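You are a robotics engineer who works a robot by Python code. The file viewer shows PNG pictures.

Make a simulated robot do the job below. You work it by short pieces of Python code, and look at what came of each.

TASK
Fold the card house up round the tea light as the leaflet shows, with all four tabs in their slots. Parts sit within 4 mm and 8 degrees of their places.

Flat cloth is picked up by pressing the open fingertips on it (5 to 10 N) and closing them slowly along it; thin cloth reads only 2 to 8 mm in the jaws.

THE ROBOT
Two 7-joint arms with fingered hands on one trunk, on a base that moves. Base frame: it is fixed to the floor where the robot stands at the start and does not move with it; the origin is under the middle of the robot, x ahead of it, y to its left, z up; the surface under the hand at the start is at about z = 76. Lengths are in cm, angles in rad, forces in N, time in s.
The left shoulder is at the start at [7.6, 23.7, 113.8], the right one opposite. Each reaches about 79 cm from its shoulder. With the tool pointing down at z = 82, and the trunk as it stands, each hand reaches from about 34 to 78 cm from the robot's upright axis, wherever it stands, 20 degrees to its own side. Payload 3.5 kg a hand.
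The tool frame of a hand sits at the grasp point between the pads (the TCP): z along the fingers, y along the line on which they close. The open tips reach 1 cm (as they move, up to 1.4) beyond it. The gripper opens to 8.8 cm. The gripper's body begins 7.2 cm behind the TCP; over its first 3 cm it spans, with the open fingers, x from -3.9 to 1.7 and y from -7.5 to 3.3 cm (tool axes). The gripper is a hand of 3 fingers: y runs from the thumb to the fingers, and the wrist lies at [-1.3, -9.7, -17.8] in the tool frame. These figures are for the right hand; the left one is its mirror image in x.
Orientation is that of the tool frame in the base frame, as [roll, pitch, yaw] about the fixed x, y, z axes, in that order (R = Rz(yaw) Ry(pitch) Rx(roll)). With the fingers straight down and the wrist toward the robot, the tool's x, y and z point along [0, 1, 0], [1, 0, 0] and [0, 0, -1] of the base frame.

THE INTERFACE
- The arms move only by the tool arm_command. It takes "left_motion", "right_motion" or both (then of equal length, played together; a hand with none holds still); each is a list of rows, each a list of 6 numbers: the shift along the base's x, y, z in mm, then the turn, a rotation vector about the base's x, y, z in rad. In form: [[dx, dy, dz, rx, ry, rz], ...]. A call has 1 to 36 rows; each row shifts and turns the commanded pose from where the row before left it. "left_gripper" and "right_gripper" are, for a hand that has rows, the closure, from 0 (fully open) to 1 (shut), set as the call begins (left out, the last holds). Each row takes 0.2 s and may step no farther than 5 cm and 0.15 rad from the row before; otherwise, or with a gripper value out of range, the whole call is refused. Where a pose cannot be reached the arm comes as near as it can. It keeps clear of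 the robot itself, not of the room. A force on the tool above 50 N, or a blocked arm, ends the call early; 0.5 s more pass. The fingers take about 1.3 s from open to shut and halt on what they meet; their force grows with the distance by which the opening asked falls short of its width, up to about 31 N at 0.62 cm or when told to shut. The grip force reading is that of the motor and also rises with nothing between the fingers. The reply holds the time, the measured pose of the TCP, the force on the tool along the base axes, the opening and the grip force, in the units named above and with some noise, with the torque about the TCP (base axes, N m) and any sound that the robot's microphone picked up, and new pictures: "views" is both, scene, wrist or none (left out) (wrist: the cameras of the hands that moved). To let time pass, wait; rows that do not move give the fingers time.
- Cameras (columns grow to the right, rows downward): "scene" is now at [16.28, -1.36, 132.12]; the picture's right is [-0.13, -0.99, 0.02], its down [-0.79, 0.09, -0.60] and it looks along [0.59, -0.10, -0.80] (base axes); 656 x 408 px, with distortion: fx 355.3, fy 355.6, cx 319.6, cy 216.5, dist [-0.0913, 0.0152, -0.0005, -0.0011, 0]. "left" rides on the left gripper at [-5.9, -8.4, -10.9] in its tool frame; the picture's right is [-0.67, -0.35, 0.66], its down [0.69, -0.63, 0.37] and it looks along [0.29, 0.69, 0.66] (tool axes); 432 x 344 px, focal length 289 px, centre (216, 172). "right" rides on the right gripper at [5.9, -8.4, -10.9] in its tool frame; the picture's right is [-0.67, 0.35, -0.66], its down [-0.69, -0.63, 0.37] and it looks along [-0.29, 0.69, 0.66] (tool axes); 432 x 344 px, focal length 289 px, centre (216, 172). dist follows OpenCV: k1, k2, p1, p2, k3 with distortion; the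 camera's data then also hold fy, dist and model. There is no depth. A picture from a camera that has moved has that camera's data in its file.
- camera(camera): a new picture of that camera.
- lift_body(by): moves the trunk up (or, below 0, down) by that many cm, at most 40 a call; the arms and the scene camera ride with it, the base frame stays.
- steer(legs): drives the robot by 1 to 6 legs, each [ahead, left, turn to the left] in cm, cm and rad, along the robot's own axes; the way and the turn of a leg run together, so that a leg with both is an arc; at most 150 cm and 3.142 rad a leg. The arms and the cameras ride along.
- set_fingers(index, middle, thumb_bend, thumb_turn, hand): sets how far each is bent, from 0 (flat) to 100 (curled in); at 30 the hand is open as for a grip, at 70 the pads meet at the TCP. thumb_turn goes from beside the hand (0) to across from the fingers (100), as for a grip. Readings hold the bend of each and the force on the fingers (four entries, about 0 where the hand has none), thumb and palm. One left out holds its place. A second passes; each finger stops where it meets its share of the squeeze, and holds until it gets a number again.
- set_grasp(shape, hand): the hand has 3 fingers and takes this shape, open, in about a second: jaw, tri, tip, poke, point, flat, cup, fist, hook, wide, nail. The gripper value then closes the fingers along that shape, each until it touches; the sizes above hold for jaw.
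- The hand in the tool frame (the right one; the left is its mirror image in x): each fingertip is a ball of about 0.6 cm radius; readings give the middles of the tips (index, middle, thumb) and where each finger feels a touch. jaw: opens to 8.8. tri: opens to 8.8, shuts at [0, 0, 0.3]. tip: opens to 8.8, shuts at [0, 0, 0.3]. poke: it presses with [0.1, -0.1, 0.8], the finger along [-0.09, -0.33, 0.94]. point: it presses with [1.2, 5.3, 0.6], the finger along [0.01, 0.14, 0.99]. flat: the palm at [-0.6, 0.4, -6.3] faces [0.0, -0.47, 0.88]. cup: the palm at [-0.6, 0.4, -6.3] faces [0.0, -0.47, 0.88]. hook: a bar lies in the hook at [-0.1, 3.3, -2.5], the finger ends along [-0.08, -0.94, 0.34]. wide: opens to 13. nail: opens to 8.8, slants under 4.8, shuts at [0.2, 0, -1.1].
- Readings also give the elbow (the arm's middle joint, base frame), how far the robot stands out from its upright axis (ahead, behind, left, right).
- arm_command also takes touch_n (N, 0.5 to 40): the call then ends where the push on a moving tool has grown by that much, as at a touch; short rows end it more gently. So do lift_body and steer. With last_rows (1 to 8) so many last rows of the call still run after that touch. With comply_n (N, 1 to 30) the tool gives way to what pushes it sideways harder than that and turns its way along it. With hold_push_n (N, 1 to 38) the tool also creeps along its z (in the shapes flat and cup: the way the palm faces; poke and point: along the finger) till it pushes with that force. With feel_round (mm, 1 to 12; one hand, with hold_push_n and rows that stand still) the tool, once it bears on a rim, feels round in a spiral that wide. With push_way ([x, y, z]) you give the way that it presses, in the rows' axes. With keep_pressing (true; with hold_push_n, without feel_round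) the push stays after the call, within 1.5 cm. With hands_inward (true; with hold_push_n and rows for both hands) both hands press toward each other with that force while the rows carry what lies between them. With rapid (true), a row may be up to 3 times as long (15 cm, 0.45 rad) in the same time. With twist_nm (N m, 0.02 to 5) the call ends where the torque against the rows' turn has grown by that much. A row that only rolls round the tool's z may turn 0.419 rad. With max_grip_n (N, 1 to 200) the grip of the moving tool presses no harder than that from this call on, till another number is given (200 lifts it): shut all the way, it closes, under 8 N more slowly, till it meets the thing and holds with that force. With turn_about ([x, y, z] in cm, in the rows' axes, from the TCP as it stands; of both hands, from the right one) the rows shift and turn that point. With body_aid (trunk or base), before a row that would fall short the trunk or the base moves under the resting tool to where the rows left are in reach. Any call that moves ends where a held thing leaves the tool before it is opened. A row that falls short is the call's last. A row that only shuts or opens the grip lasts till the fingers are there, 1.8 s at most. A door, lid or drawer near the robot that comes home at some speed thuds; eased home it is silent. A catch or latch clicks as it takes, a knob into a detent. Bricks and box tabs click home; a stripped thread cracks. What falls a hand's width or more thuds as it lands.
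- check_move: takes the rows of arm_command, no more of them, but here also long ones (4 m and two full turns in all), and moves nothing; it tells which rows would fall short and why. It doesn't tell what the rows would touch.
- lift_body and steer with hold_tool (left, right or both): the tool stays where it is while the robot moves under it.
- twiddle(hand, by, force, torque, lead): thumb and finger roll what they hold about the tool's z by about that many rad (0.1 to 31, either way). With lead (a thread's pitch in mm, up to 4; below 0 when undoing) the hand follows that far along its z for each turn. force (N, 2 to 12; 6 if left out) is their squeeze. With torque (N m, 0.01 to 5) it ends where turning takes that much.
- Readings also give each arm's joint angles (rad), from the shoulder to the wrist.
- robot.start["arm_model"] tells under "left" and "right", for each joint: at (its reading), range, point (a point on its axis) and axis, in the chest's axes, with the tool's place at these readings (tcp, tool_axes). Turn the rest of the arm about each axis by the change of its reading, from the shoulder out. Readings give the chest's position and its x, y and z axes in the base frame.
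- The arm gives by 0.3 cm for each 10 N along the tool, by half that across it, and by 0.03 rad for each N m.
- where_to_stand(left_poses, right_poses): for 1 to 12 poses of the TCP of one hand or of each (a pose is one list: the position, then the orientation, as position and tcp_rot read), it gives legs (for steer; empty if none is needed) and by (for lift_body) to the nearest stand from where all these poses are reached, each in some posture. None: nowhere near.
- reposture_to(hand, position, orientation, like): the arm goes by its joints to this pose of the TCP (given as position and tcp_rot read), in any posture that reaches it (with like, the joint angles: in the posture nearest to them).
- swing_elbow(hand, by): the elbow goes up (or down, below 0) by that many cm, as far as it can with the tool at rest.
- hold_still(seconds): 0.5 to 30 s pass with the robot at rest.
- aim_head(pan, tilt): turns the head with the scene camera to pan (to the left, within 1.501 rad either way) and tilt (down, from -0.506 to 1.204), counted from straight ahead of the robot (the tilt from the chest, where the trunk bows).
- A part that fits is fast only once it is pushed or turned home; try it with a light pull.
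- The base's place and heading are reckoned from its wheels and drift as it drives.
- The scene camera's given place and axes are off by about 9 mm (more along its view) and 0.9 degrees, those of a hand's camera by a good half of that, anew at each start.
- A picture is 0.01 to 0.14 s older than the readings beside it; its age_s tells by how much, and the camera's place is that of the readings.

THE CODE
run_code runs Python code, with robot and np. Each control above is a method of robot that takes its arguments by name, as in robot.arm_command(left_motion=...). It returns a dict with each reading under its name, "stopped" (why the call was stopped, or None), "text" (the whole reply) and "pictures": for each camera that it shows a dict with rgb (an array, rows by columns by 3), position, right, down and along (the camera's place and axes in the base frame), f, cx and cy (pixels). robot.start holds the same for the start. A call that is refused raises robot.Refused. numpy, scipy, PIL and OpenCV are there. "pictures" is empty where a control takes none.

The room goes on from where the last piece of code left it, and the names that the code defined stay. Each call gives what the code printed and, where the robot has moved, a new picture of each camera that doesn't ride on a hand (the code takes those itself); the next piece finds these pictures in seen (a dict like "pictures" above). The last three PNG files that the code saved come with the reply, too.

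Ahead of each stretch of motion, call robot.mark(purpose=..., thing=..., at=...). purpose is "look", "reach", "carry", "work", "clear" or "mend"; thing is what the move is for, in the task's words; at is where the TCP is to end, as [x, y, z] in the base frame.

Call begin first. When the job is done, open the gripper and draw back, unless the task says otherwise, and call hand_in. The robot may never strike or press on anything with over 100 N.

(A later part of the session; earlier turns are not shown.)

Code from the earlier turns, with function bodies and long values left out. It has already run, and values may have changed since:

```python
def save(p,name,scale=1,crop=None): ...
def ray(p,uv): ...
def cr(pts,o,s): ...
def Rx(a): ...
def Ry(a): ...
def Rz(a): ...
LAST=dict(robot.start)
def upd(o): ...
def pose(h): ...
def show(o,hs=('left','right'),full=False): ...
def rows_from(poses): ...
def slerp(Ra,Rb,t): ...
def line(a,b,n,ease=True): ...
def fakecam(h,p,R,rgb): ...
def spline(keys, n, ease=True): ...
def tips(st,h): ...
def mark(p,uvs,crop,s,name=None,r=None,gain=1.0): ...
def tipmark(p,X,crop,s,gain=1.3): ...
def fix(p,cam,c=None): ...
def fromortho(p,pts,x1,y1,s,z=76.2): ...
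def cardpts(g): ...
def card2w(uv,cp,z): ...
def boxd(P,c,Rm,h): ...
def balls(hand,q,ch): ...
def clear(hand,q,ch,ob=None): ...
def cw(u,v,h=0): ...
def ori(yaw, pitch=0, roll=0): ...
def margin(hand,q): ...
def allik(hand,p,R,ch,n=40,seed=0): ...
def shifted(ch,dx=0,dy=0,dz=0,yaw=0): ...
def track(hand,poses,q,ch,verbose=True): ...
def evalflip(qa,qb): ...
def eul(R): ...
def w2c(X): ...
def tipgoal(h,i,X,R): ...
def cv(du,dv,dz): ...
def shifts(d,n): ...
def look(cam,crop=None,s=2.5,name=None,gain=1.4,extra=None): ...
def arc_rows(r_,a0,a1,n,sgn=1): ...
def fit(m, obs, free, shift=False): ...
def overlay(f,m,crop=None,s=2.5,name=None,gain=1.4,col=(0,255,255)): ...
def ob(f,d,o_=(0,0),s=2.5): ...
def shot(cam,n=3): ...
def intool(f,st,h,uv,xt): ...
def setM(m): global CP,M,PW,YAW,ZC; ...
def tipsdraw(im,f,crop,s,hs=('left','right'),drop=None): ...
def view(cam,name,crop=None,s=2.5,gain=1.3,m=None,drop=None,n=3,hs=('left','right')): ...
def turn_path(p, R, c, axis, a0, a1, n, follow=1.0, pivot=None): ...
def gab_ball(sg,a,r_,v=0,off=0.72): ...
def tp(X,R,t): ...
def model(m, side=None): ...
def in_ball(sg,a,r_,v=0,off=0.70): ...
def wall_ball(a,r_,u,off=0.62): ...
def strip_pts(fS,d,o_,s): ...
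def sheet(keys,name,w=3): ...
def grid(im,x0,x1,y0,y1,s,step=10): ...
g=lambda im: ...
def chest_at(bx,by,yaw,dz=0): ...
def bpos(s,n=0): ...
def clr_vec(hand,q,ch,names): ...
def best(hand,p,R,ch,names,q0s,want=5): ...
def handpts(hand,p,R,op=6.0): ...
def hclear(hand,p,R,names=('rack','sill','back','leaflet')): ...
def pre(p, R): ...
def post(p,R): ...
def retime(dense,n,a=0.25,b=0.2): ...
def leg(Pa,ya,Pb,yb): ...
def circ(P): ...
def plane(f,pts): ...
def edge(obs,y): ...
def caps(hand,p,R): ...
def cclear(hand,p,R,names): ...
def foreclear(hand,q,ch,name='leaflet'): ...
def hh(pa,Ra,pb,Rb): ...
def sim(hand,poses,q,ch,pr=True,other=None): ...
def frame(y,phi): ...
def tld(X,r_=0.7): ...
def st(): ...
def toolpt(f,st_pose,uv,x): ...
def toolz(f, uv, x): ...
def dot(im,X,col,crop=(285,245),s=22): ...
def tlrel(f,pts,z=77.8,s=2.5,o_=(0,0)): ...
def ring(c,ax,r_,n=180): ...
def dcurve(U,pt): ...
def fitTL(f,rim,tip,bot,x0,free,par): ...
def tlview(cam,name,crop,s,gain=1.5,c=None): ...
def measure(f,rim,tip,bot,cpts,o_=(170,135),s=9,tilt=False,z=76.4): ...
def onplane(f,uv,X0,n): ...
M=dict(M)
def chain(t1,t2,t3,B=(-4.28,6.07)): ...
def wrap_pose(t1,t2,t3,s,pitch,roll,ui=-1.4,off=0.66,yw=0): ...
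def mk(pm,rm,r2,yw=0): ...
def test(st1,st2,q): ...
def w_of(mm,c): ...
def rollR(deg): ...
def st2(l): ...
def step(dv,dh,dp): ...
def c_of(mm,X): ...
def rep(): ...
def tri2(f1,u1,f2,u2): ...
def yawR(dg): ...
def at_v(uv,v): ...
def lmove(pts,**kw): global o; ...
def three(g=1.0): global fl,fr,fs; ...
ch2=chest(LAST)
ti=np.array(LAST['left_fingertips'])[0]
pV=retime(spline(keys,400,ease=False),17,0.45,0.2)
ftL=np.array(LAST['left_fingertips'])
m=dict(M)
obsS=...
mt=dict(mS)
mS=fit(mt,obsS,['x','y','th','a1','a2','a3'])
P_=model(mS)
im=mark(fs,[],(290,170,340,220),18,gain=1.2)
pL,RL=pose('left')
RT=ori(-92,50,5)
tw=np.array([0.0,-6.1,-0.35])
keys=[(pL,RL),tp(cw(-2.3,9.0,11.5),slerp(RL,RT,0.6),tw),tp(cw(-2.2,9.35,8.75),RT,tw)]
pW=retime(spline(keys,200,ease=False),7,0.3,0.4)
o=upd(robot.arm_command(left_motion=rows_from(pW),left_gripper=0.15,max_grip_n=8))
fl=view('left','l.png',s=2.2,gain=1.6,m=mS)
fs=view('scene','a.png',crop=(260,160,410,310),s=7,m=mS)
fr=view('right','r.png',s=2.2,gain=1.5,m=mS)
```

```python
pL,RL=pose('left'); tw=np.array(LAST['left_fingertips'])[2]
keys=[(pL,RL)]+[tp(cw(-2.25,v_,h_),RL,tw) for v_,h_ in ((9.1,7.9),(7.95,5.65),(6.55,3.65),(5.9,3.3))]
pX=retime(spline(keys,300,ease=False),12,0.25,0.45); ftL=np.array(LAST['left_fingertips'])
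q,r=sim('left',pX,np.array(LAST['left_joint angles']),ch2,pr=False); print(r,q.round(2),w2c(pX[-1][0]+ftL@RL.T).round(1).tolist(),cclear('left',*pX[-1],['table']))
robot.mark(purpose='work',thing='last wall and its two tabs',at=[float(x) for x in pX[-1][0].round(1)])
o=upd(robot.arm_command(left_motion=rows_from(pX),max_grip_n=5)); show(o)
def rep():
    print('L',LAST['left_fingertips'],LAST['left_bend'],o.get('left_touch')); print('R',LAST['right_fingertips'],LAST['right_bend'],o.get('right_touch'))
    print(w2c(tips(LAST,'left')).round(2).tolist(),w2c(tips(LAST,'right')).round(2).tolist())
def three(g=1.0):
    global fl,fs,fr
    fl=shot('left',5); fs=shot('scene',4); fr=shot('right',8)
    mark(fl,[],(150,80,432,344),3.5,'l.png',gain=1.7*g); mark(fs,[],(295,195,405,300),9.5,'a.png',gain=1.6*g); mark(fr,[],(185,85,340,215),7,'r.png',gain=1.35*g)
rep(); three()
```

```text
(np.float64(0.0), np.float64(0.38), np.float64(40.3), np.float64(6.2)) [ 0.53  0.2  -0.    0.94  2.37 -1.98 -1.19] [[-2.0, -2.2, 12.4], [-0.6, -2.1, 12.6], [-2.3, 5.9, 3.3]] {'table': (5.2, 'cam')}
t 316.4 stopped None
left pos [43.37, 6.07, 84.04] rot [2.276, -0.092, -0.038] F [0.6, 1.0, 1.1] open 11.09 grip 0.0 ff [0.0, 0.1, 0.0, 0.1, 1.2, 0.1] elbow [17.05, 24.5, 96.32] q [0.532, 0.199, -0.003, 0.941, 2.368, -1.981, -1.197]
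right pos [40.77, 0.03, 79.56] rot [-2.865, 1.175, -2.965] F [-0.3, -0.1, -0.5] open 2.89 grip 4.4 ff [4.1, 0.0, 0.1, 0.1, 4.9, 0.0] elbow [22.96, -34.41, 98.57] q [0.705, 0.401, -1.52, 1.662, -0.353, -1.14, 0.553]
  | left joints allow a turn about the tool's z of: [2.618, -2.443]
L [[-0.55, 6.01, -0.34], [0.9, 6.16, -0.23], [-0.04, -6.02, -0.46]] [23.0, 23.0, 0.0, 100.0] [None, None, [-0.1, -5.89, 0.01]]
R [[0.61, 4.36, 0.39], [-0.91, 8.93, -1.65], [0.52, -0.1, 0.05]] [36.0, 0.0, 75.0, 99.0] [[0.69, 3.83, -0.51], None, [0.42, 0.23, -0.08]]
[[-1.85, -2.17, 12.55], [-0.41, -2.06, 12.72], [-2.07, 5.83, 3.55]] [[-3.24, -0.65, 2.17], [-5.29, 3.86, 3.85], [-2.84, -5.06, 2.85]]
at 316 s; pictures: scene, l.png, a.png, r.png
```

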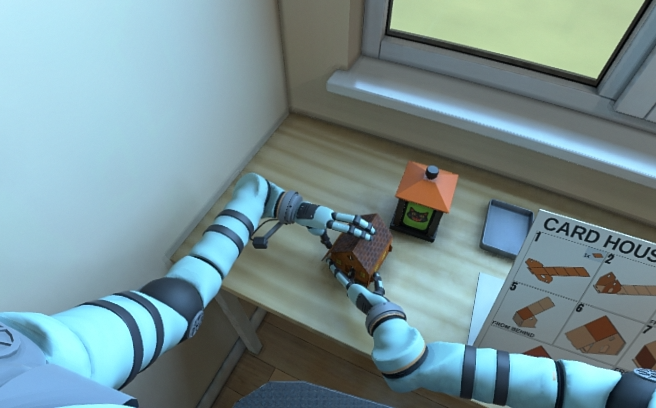

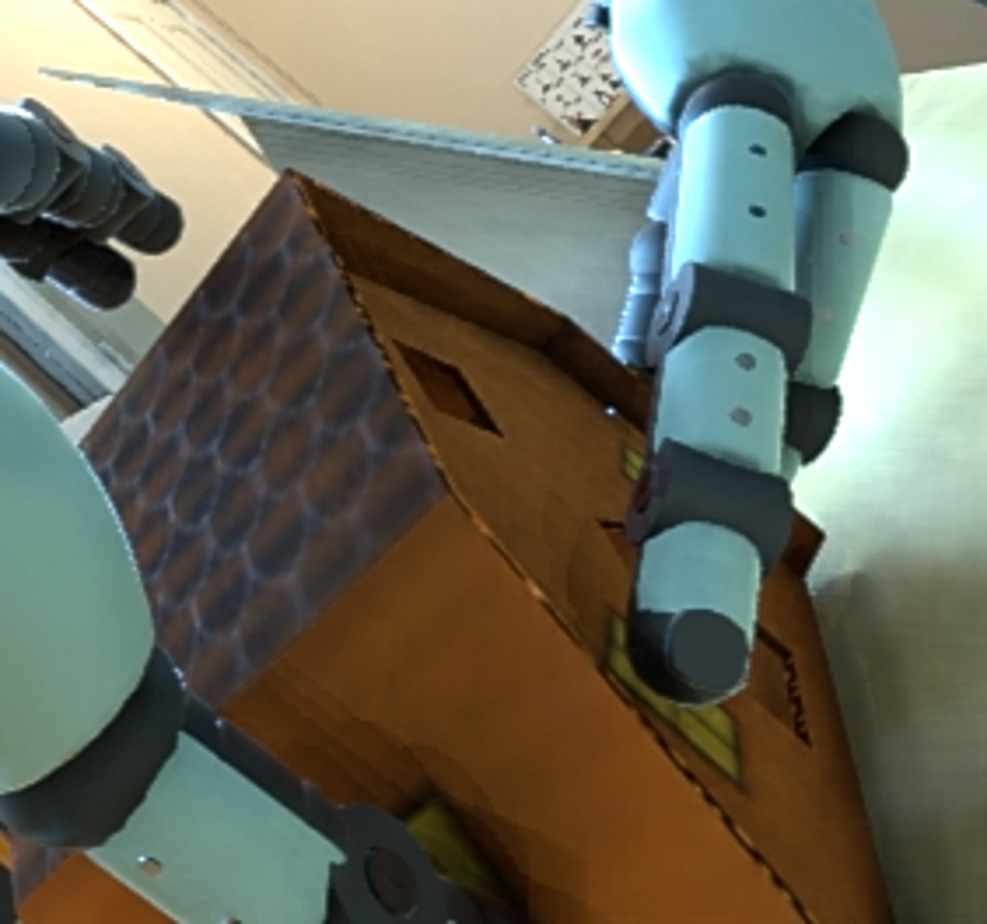

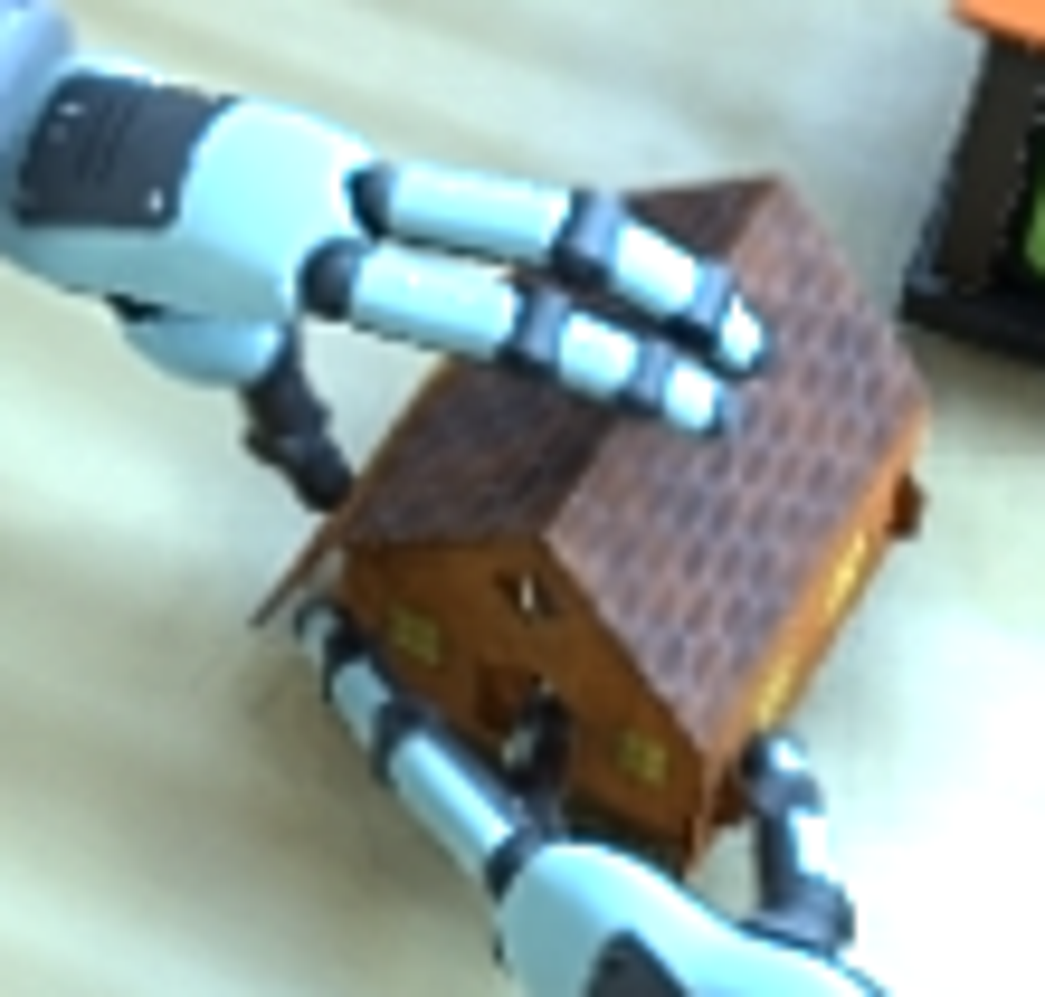

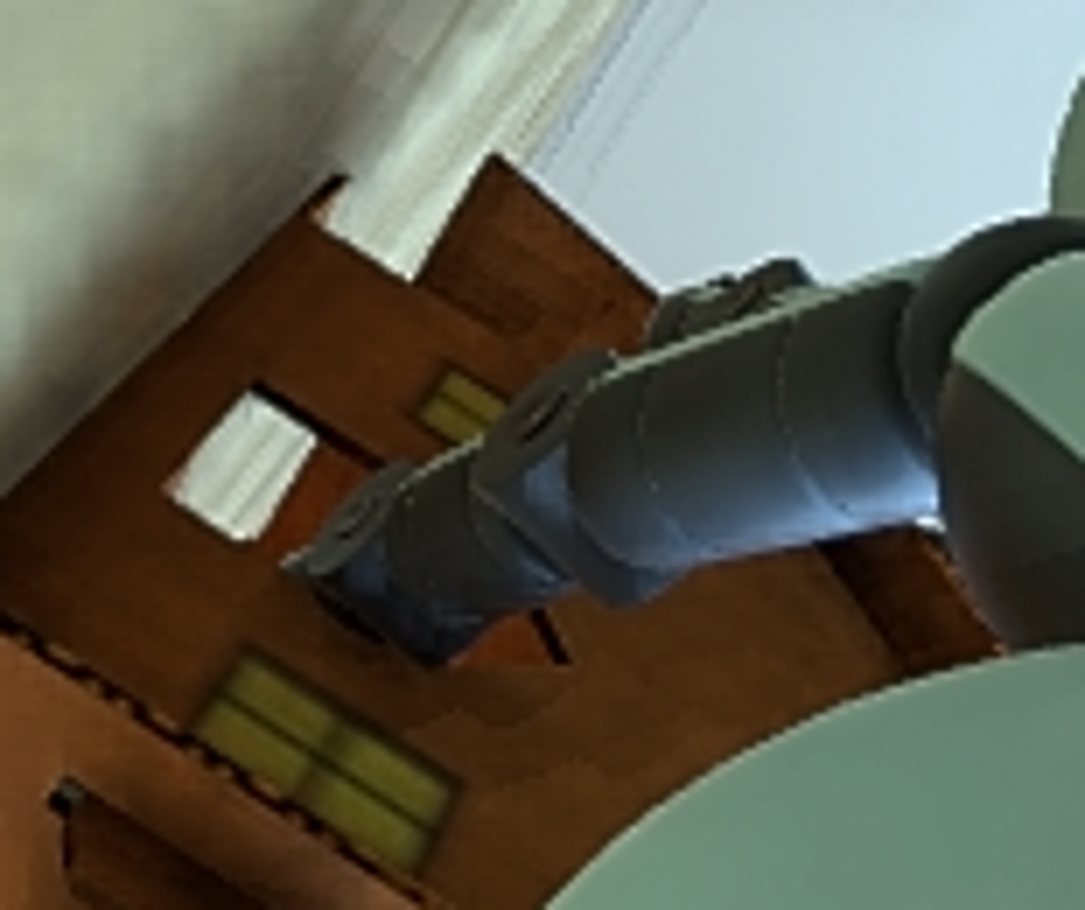

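```python
robot.mark(purpose='work',thing='last wall and its two tabs',at=[float(x) for x in (pose('left')[0]+cv(0,-1.05,-0.3)).round(1)])
lmove([(0,-0.15,-0.06),(0,-0.4,-0.14),(0,-0.67,-0.22),(0,-0.9,-0.27),(0,-1.05,-0.3)]); three()
```

```text
t 317.7 stopped None
left pos [43.08, 4.96, 83.65] rot [2.276, -0.09, -0.039] F [0.2, 2.0, -0.8] open 11.08 grip 0.0 ff [0.0, 0.0, 0.0, 0.1, 1.8, 0.1] elbow [16.66, 23.87, 96.14] q [0.525, 0.18, -0.009, 0.948, 2.342, -1.96, -1.21]
right pos [40.77, 0.01, 79.56] rot [-2.865, 1.175, -2.965] F [-0.8, -2.0, 0.5] open 2.93 grip 5.0 ff [3.8, 0.0, 0.0, 0.0, 5.4, 0.1] elbow [22.96, -34.41, 98.57] q [0.705, 0.401, -1.52, 1.662, -0.353, -1.14, 0.553]
  | left joints allow a turn about the tool's z of: [2.618, -2.269]
L [[-0.55, 6.01, -0.34], [0.9, 6.16, -0.23], [-0.04, -6.26, -0.46]] [23.0, 23.0, 0.0, 100.0] [None, None, [-0.15, -5.79, -0.13]]
R [[0.61, 4.36, 0.39], [-0.91, 8.93, -1.65], [0.52, -0.1, 0.05]] [36.0, 0.0, 75.0, 99.0] [[0.62, 3.93, -0.49], None, [0.43, 0.22, -0.08]]
[[-1.87, -3.31, 12.16], [-0.43, -3.21, 12.33], [-2.12, 4.84, 2.98]] [[-3.24, -0.67, 2.17], [-5.28, 3.84, 3.85], [-2.84, -5.08, 2.85]]
at 318 s; pictures: scene, l.png, a.png, r.png
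```

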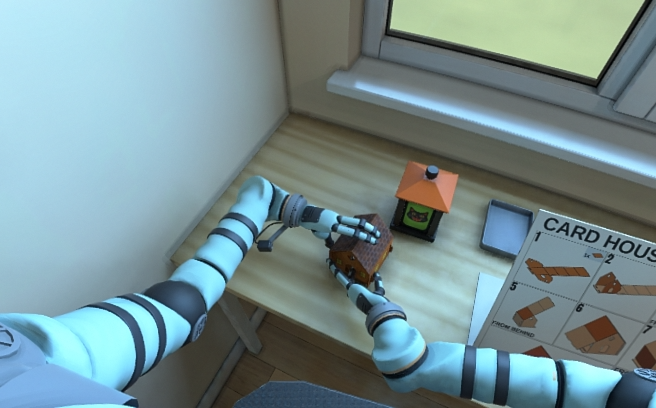

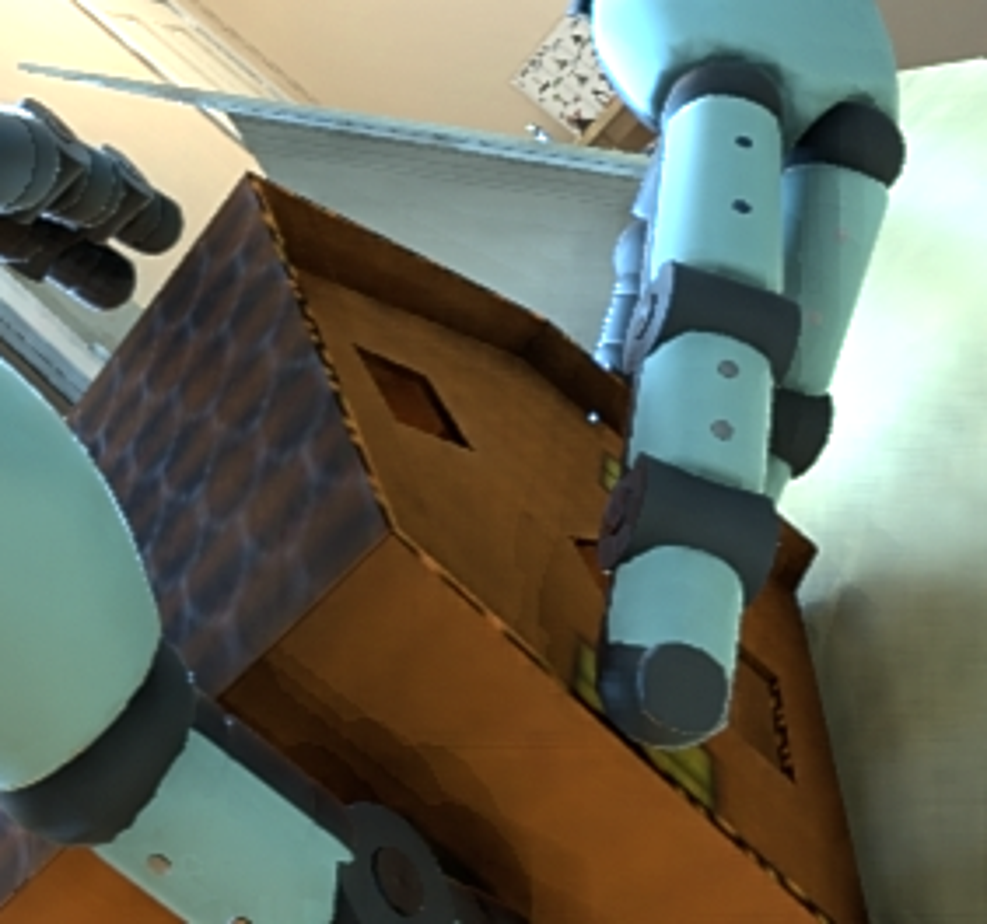

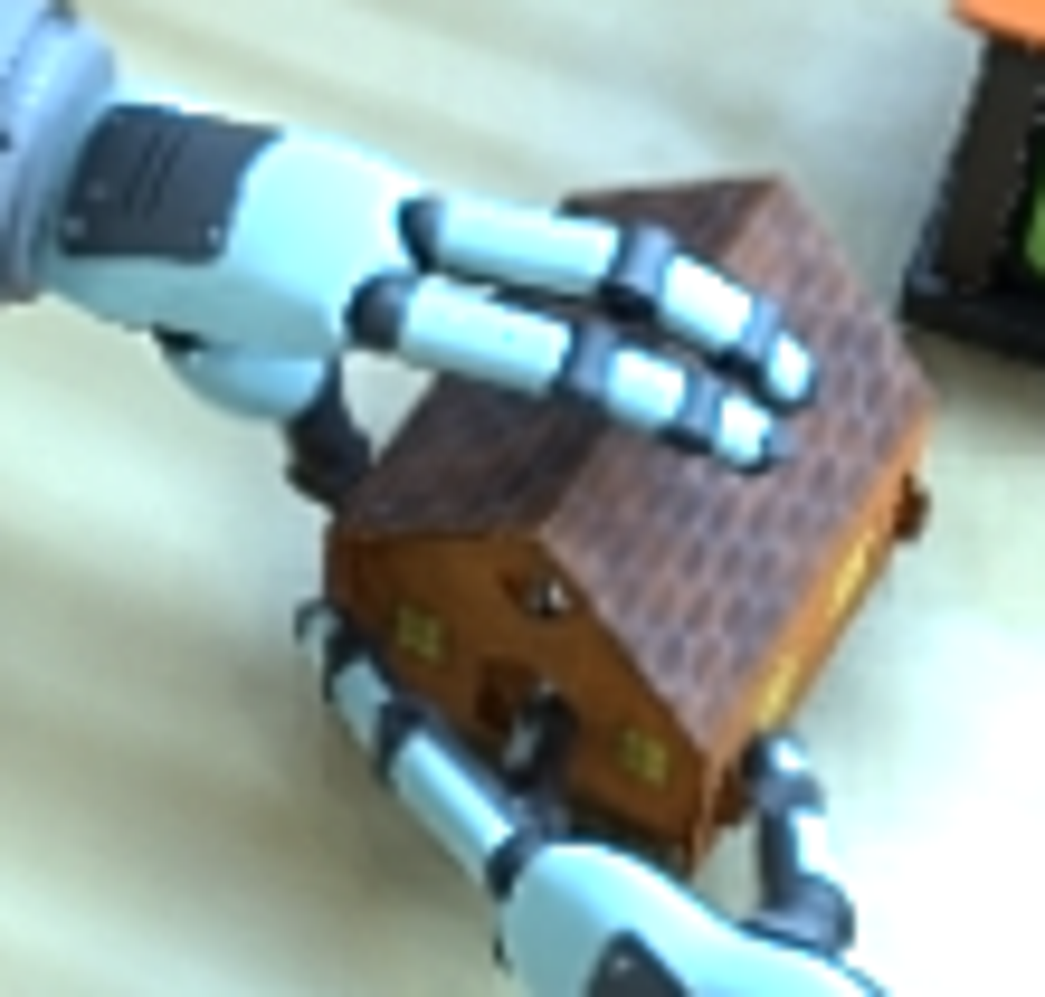

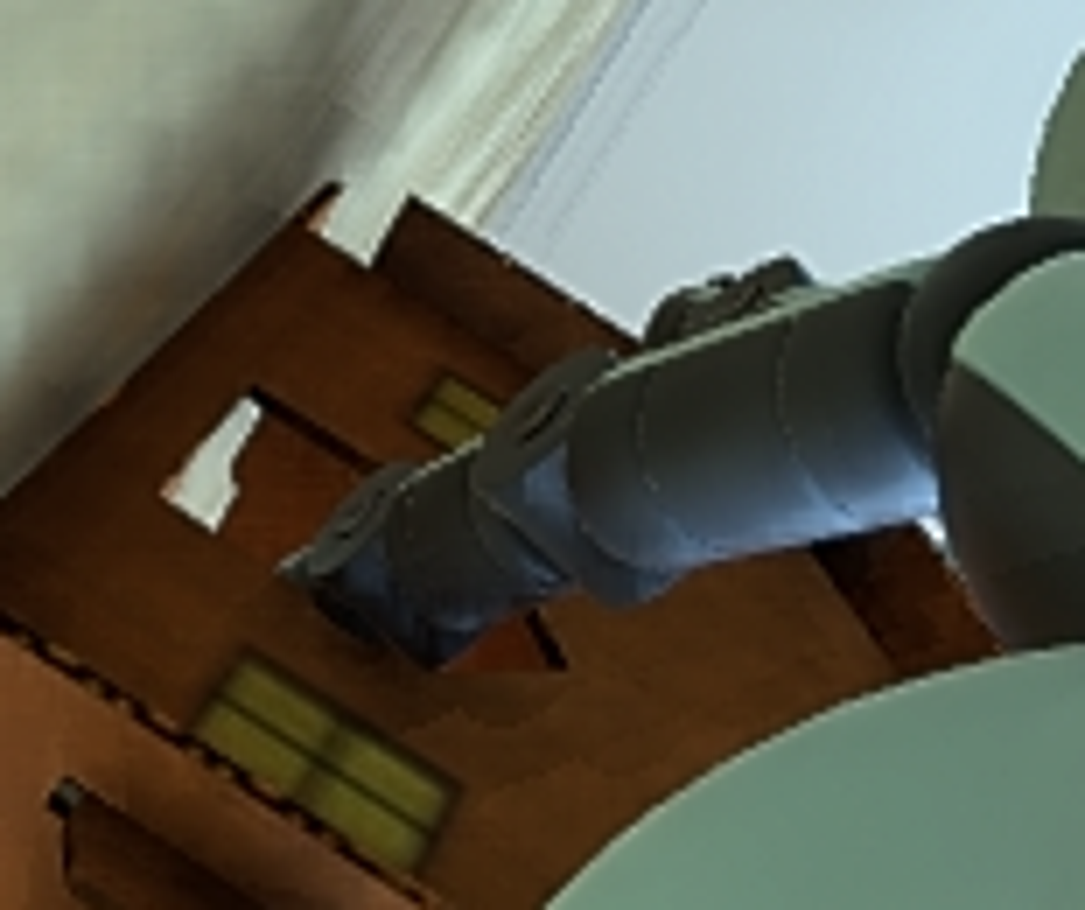

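```python
def rfit(en,fln,hnL,extra=[]):
    # right camera only: house pose from fixed corners, wall corner on the plane u=-4.85
    obsR=ob(fr,{'fln':fln,'hnL':hnL},(185,85),7)+extra
    mm=dict(mS); mm.update(a1=45,a2=90,a3=45,rx=0.,ry=0.); mm['side']={'n':-1,0:-1,1:-1,2:-1,3:1}
    mm=fit(mm,obsR,['x','y','z','th','rx','ry'])
    Rh=Rz(mm['th'])@Rx(mm['rx'])@Ry(mm['ry']); cam=c_of(mm,fr['position'])
    for uv in en:
        d=ray(fr,cr([uv],(185,85),7))[0]@Rh; print(uv,(cam+d*(-4.85-cam[0])/d[0]).round(2))
    return mm
mark(fr,[],(110,100,340,340),4.4,'r.png',gain=1.7)
extra=ob(fr,{'sn':(233,348),'sf':(80,720),'c1f':(408,980)},(110,100),4.4)
mm=rfit([(410,195),(640,340)],(342,188),(305,225),extra)
obsS=ob(fs,{'c2f':(778,175),'c2n':(545,530),'c3f':(565,205),'c3n':(327,535),'c1f':(932,405),'c1n':(705,755)},(295,195),9.5)
m6=fit(mS,obsS,['x','y','th','a1','a2']); print(c_of(m6,model(m6)['c3n']).round(2))
```

```text
{'x': 44.62, 'y': 4.16, 'z': 76.16, 'th': -8.48, 'rx': 2.54, 'ry': -2.0} res [ 2.2 -1.9 -0.8  0.7  0.1 -0.8  2.6  5.5 -3.9 -3. ]
(410, 195) [-4.85  4.37  0.81]
(640, 340) [-4.85  4.42  3.41]
{'x': 44.46, 'y': 4.05, 'th': -13.28, 'a1': 39.81, 'a2': 92.74} res [ 0.4  0.2 -0.6  0.4  0.2 -0.2 -0.1  0.1 -0.2 -0.7  0.2  0.1]
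[-4.85  4.35  6.62]
at 318 s; pictures: r.png
```

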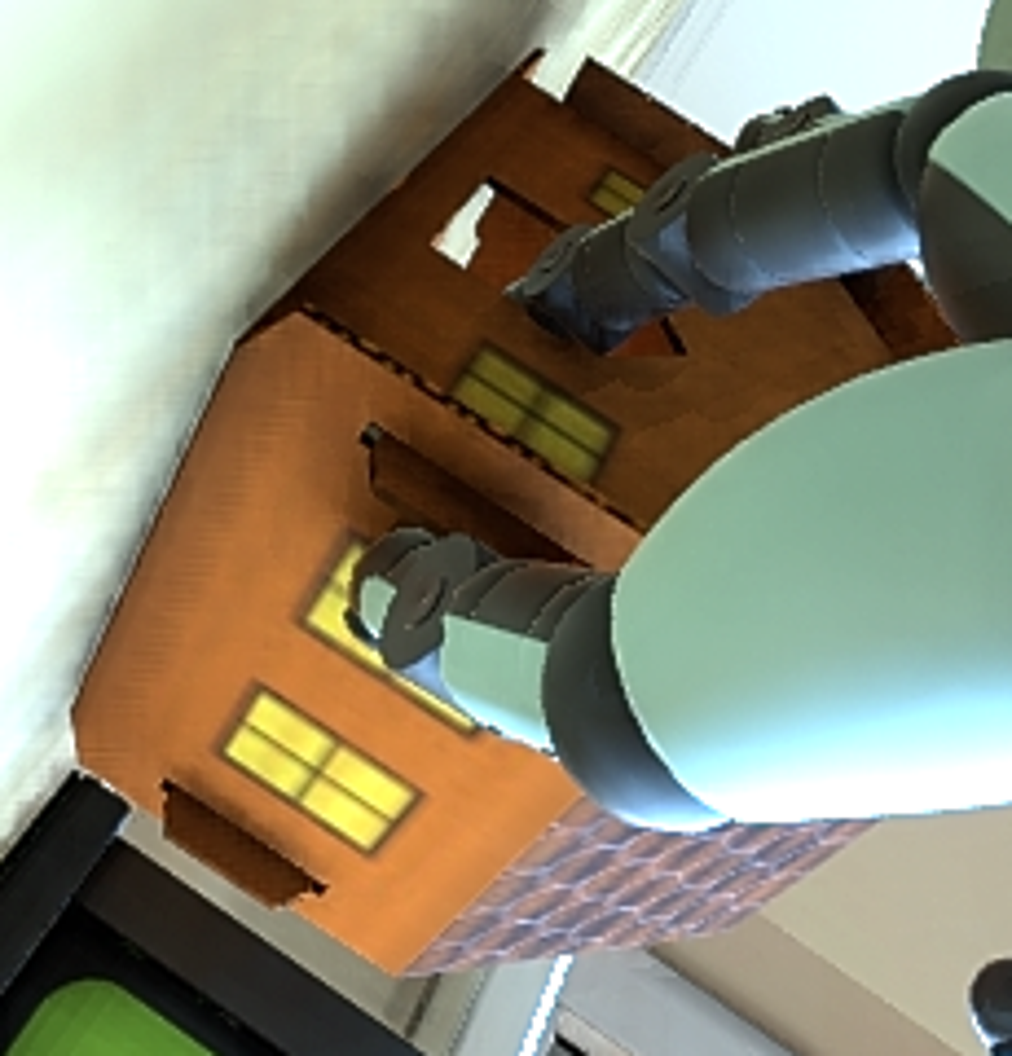

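```python
robot.mark(purpose='work',thing='last wall and its two tabs',at=[float(x) for x in (pose('left')[0]+cv(0,0,-1.05)).round(1)])
lmove([(0,0,-0.14),(0,0,-0.37),(0,0,-0.62),(0,0,-0.86),(0,0,-1.05)]); three()
```

```text
t 319.2 stopped None
left pos [42.97, 5.03, 82.54] rot [2.277, -0.091, -0.04] F [0.7, 1.3, 0.4] open 11.05 grip 0.1 ff [0.1, 0.1, 0.1, 0.0, 1.7, 0.1] elbow [17.17, 23.77, 96.36] q [0.536, 0.173, -0.002, 0.892, 2.337, -1.967, -1.251]
right pos [40.76, 0.02, 79.57] rot [-2.865, 1.175, -2.965] F [-0.9, -1.6, -0.6] open 2.93 grip 4.0 ff [3.6, 0.0, 0.1, 0.0, 5.4, 0.0] elbow [22.96, -34.41, 98.57] q [0.705, 0.401, -1.518, 1.662, -0.353, -1.141, 0.553]
  | left joints allow a turn about the tool's z of: [2.618, -2.269]
L [[-0.55, 6.01, -0.34], [0.9, 6.16, -0.23], [0.09, -6.17, -0.47]] [23.0, 23.0, 0.0, 100.0] [None, None, [-0.15, -5.78, -0.08]]
R [[0.61, 4.36, 0.39], [-0.91, 8.93, -1.65], [0.52, -0.1, 0.05]] [36.0, 0.0, 75.0, 99.0] [[0.73, 3.93, -0.58], None, [0.41, 0.16, -0.13]]
[[-2.0, -3.27, 11.04], [-0.56, -3.17, 11.22], [-2.1, 4.86, 1.96]] [[-3.25, -0.66, 2.18], [-5.3, 3.85, 3.86], [-2.85, -5.07, 2.86]]
at 319 s; pictures: scene, l.png, a.png, r.png
```

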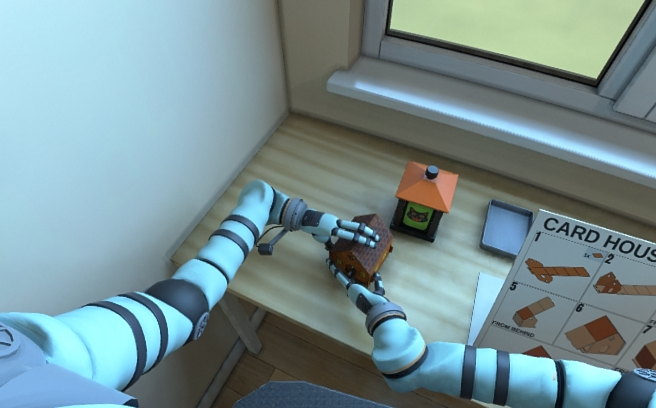

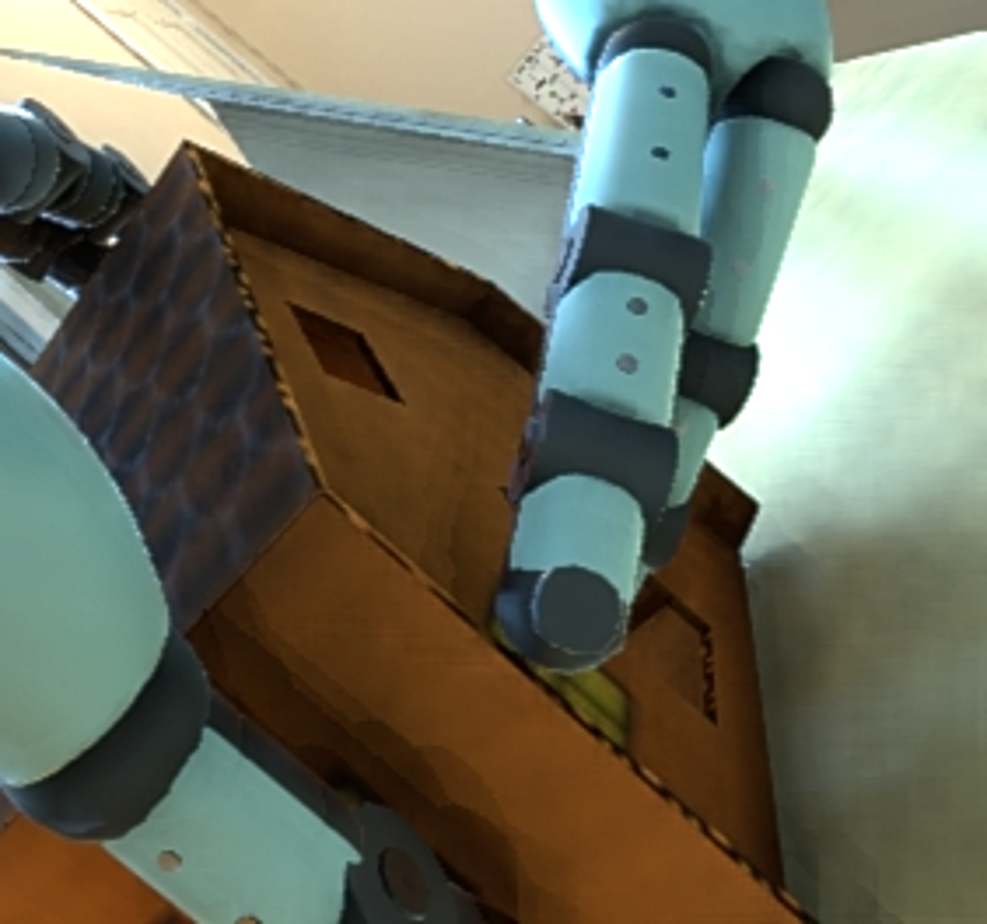

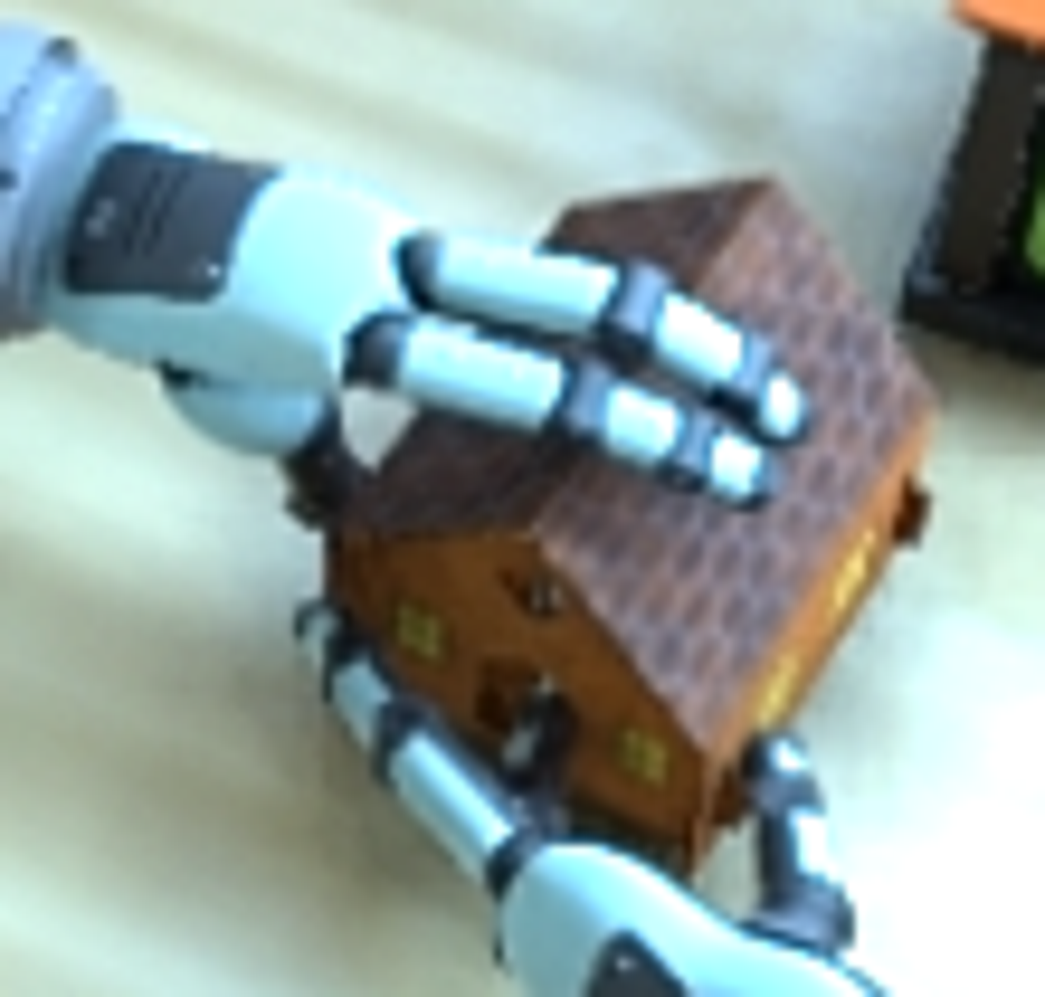

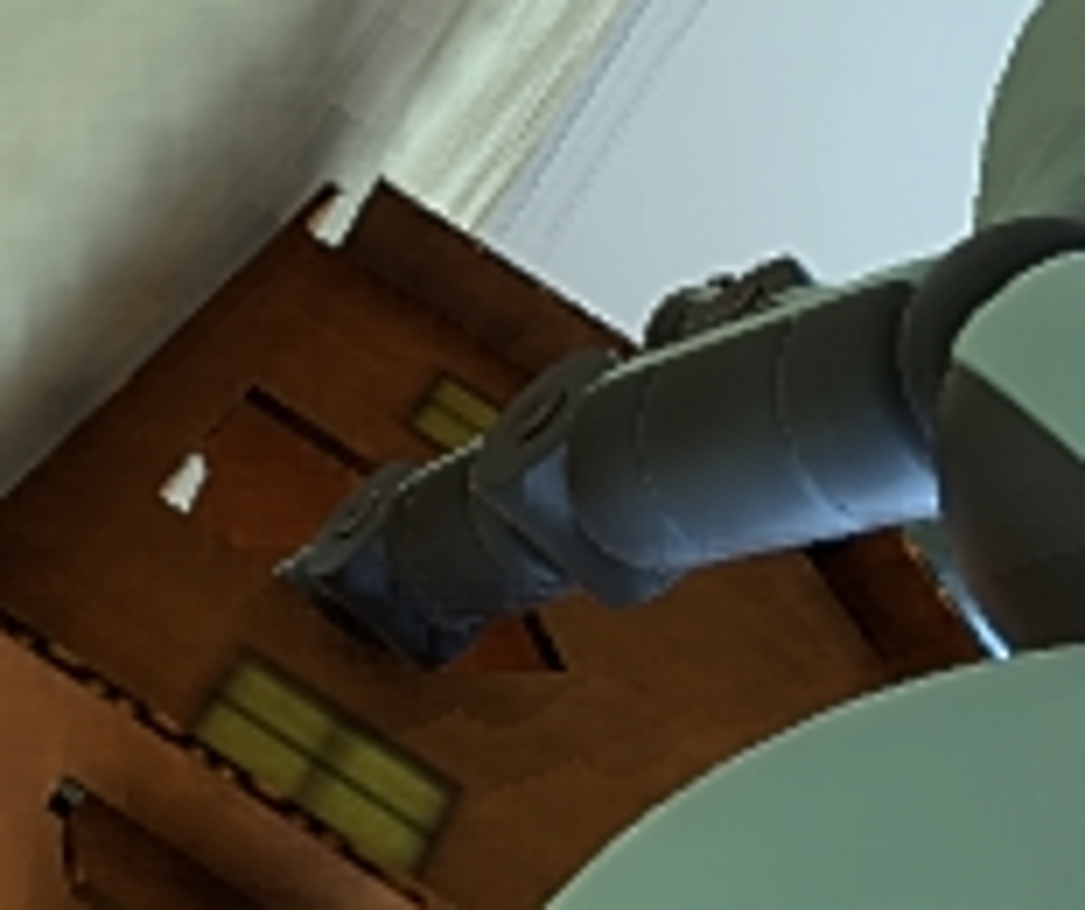

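```python
fr=shot('right',20)
mark(fr,[],(200,102,250,165),16,'r.png',gain=2.2)
mm2=dict(mm); 
Rh=Rz(mm['th'])@Rx(mm['rx'])@Ry(mm['ry']); cam=c_of(mm,fr['position'])
for uv in ((382,178),(640,342)):
    d=ray(fr,cr([uv],(185,85),7))[0]@Rh; print(uv,(cam+d*(-4.85-cam[0])/d[0]).round(2))
obsS=ob(fs,{'c2f':(770,178),'c2n':(535,535),'c3f':(565,210),'c3n':(327,543),'c1f':(935,405),'c1n':(705,755)},(295,195),9.5)
m6=fit(mS,obsS,['x','y','th','a1','a2']); print(c_of(m6,model(m6)['c3n']).round(2))
fl=shot('left',10); mark(fl,[],(170,100,432,344),4,'l.png',gain=2.6)
```

```text
(382, 178) [-4.85  4.36  0.5 ]
(640, 342) [-4.85  4.4   3.43]
{'x': 44.44, 'y': 4.0, 'th': -13.4, 'a1': 42.1, 'a2': 92.14} res [ 0.5  0.1 -0.4 -0.   0.1  0.1 -0.2 -0.  -0.3 -0.5  0.3  0.3]
[-4.85  4.41  6.33]
at 319 s; pictures: r.png, l.png
```

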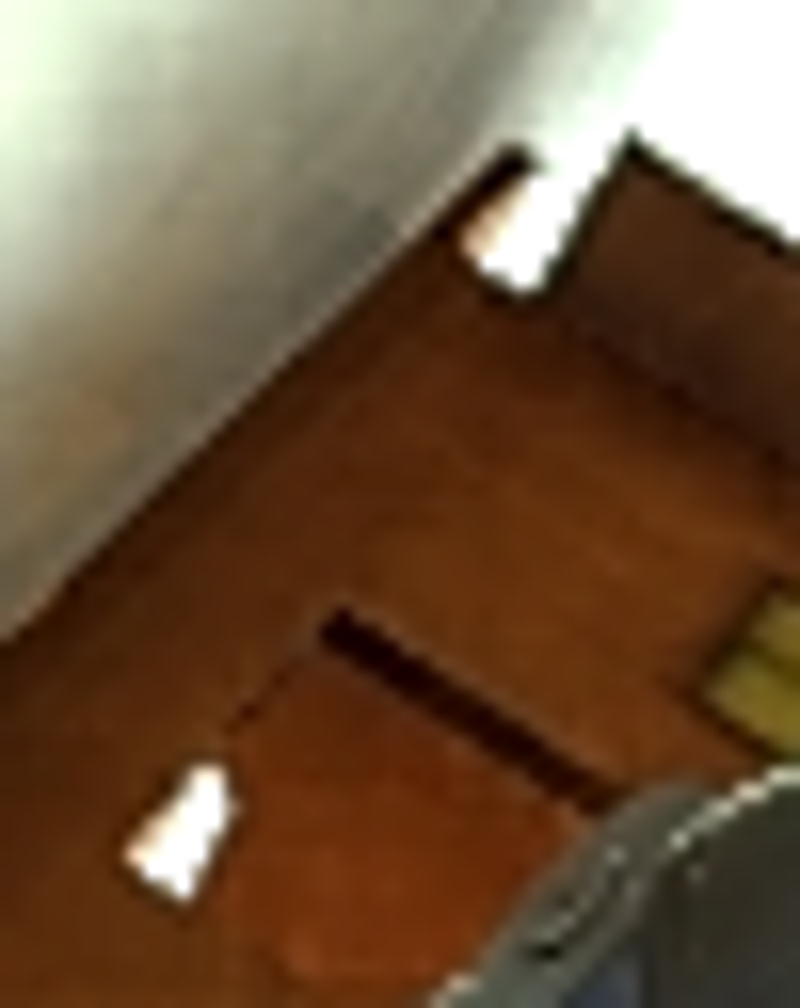

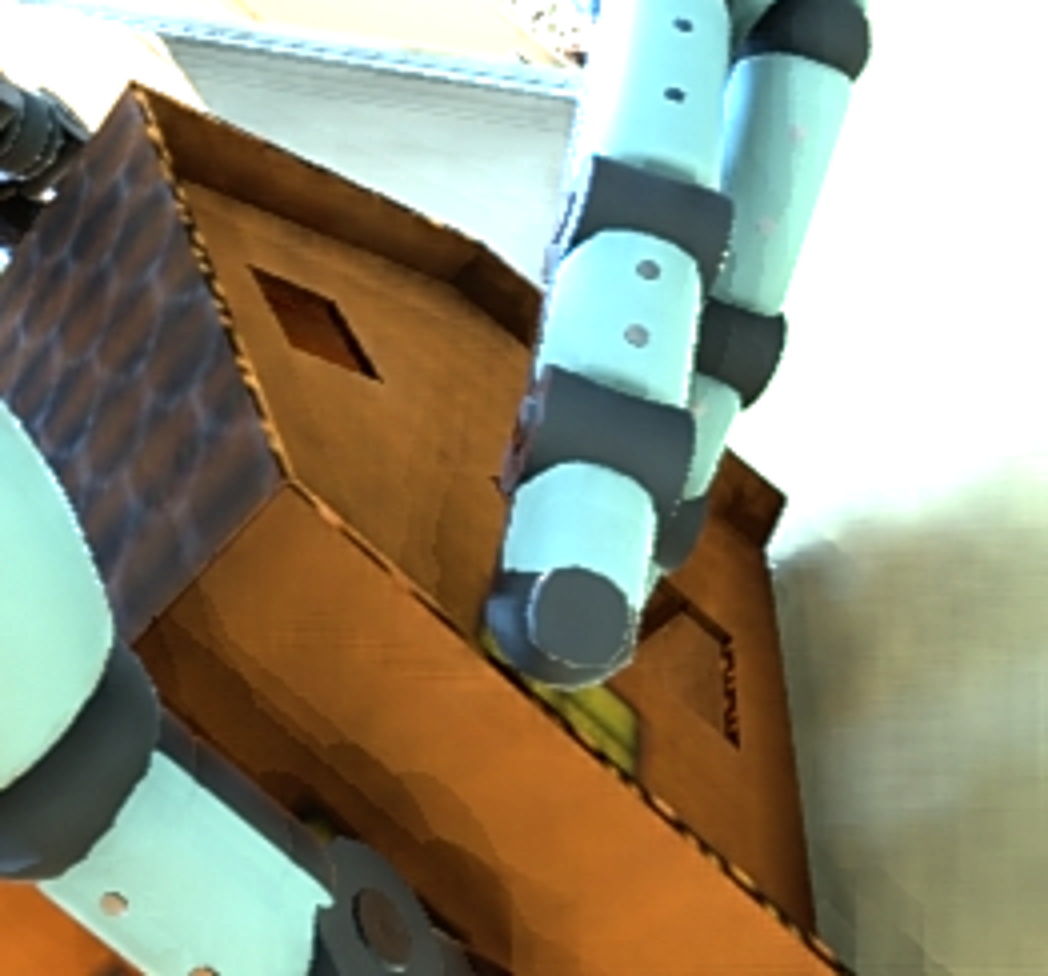

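```python
robot.mark(purpose='work',thing='roof and the last wall\'s tabs',at=[float(x) for x in LAST['left_position']])
o=upd(robot.set_fingers(index=44,middle=44,hand='left')); show(o); rep(); three()
```

```text
t 320.5 stopped None
left pos [43.02, 5.05, 82.54] rot [2.275, -0.093, -0.038] F [1.3, 1.5, 1.0] open 9.41 grip 1.5 ff [0.1, 0.1, 0.0, 0.1, 1.8, 0.0] elbow [17.33, 23.78, 96.44] q [0.539, 0.173, -0.002, 0.888, 2.337, -1.967, -1.251]
right pos [40.77, 0.02, 79.57] rot [-2.865, 1.175, -2.965] F [-0.4, -1.7, 0.8] open 2.93 grip 4.8 ff [3.8, 0.0, 0.1, 0.0, 5.6, 0.0] elbow [22.96, -34.41, 98.57] q [0.705, 0.401, -1.518, 1.662, -0.353, -1.141, 0.553]
L [[-0.61, 4.67, 0.09], [0.91, 4.93, 0.0], [-0.07, -6.04, -0.53]] [34.0, 31.0, 0.0, 100.0] [None, None, [-0.08, -5.75, -0.13]]
R [[0.61, 4.36, 0.39], [-0.91, 8.93, -1.65], [0.52, -0.1, 0.05]] [36.0, 0.0, 75.0, 99.0] [[0.7, 3.94, -0.55], None, [0.38, 0.21, -0.11]]
[[-2.01, -2.69, 9.75], [-0.53, -2.5, 10.15], [-2.22, 4.82, 2.07]] [[-3.24, -0.66, 2.18], [-5.29, 3.85, 3.86], [-2.84, -5.07, 2.86]]
at 320 s; pictures: scene, l.png, a.png, r.png
```

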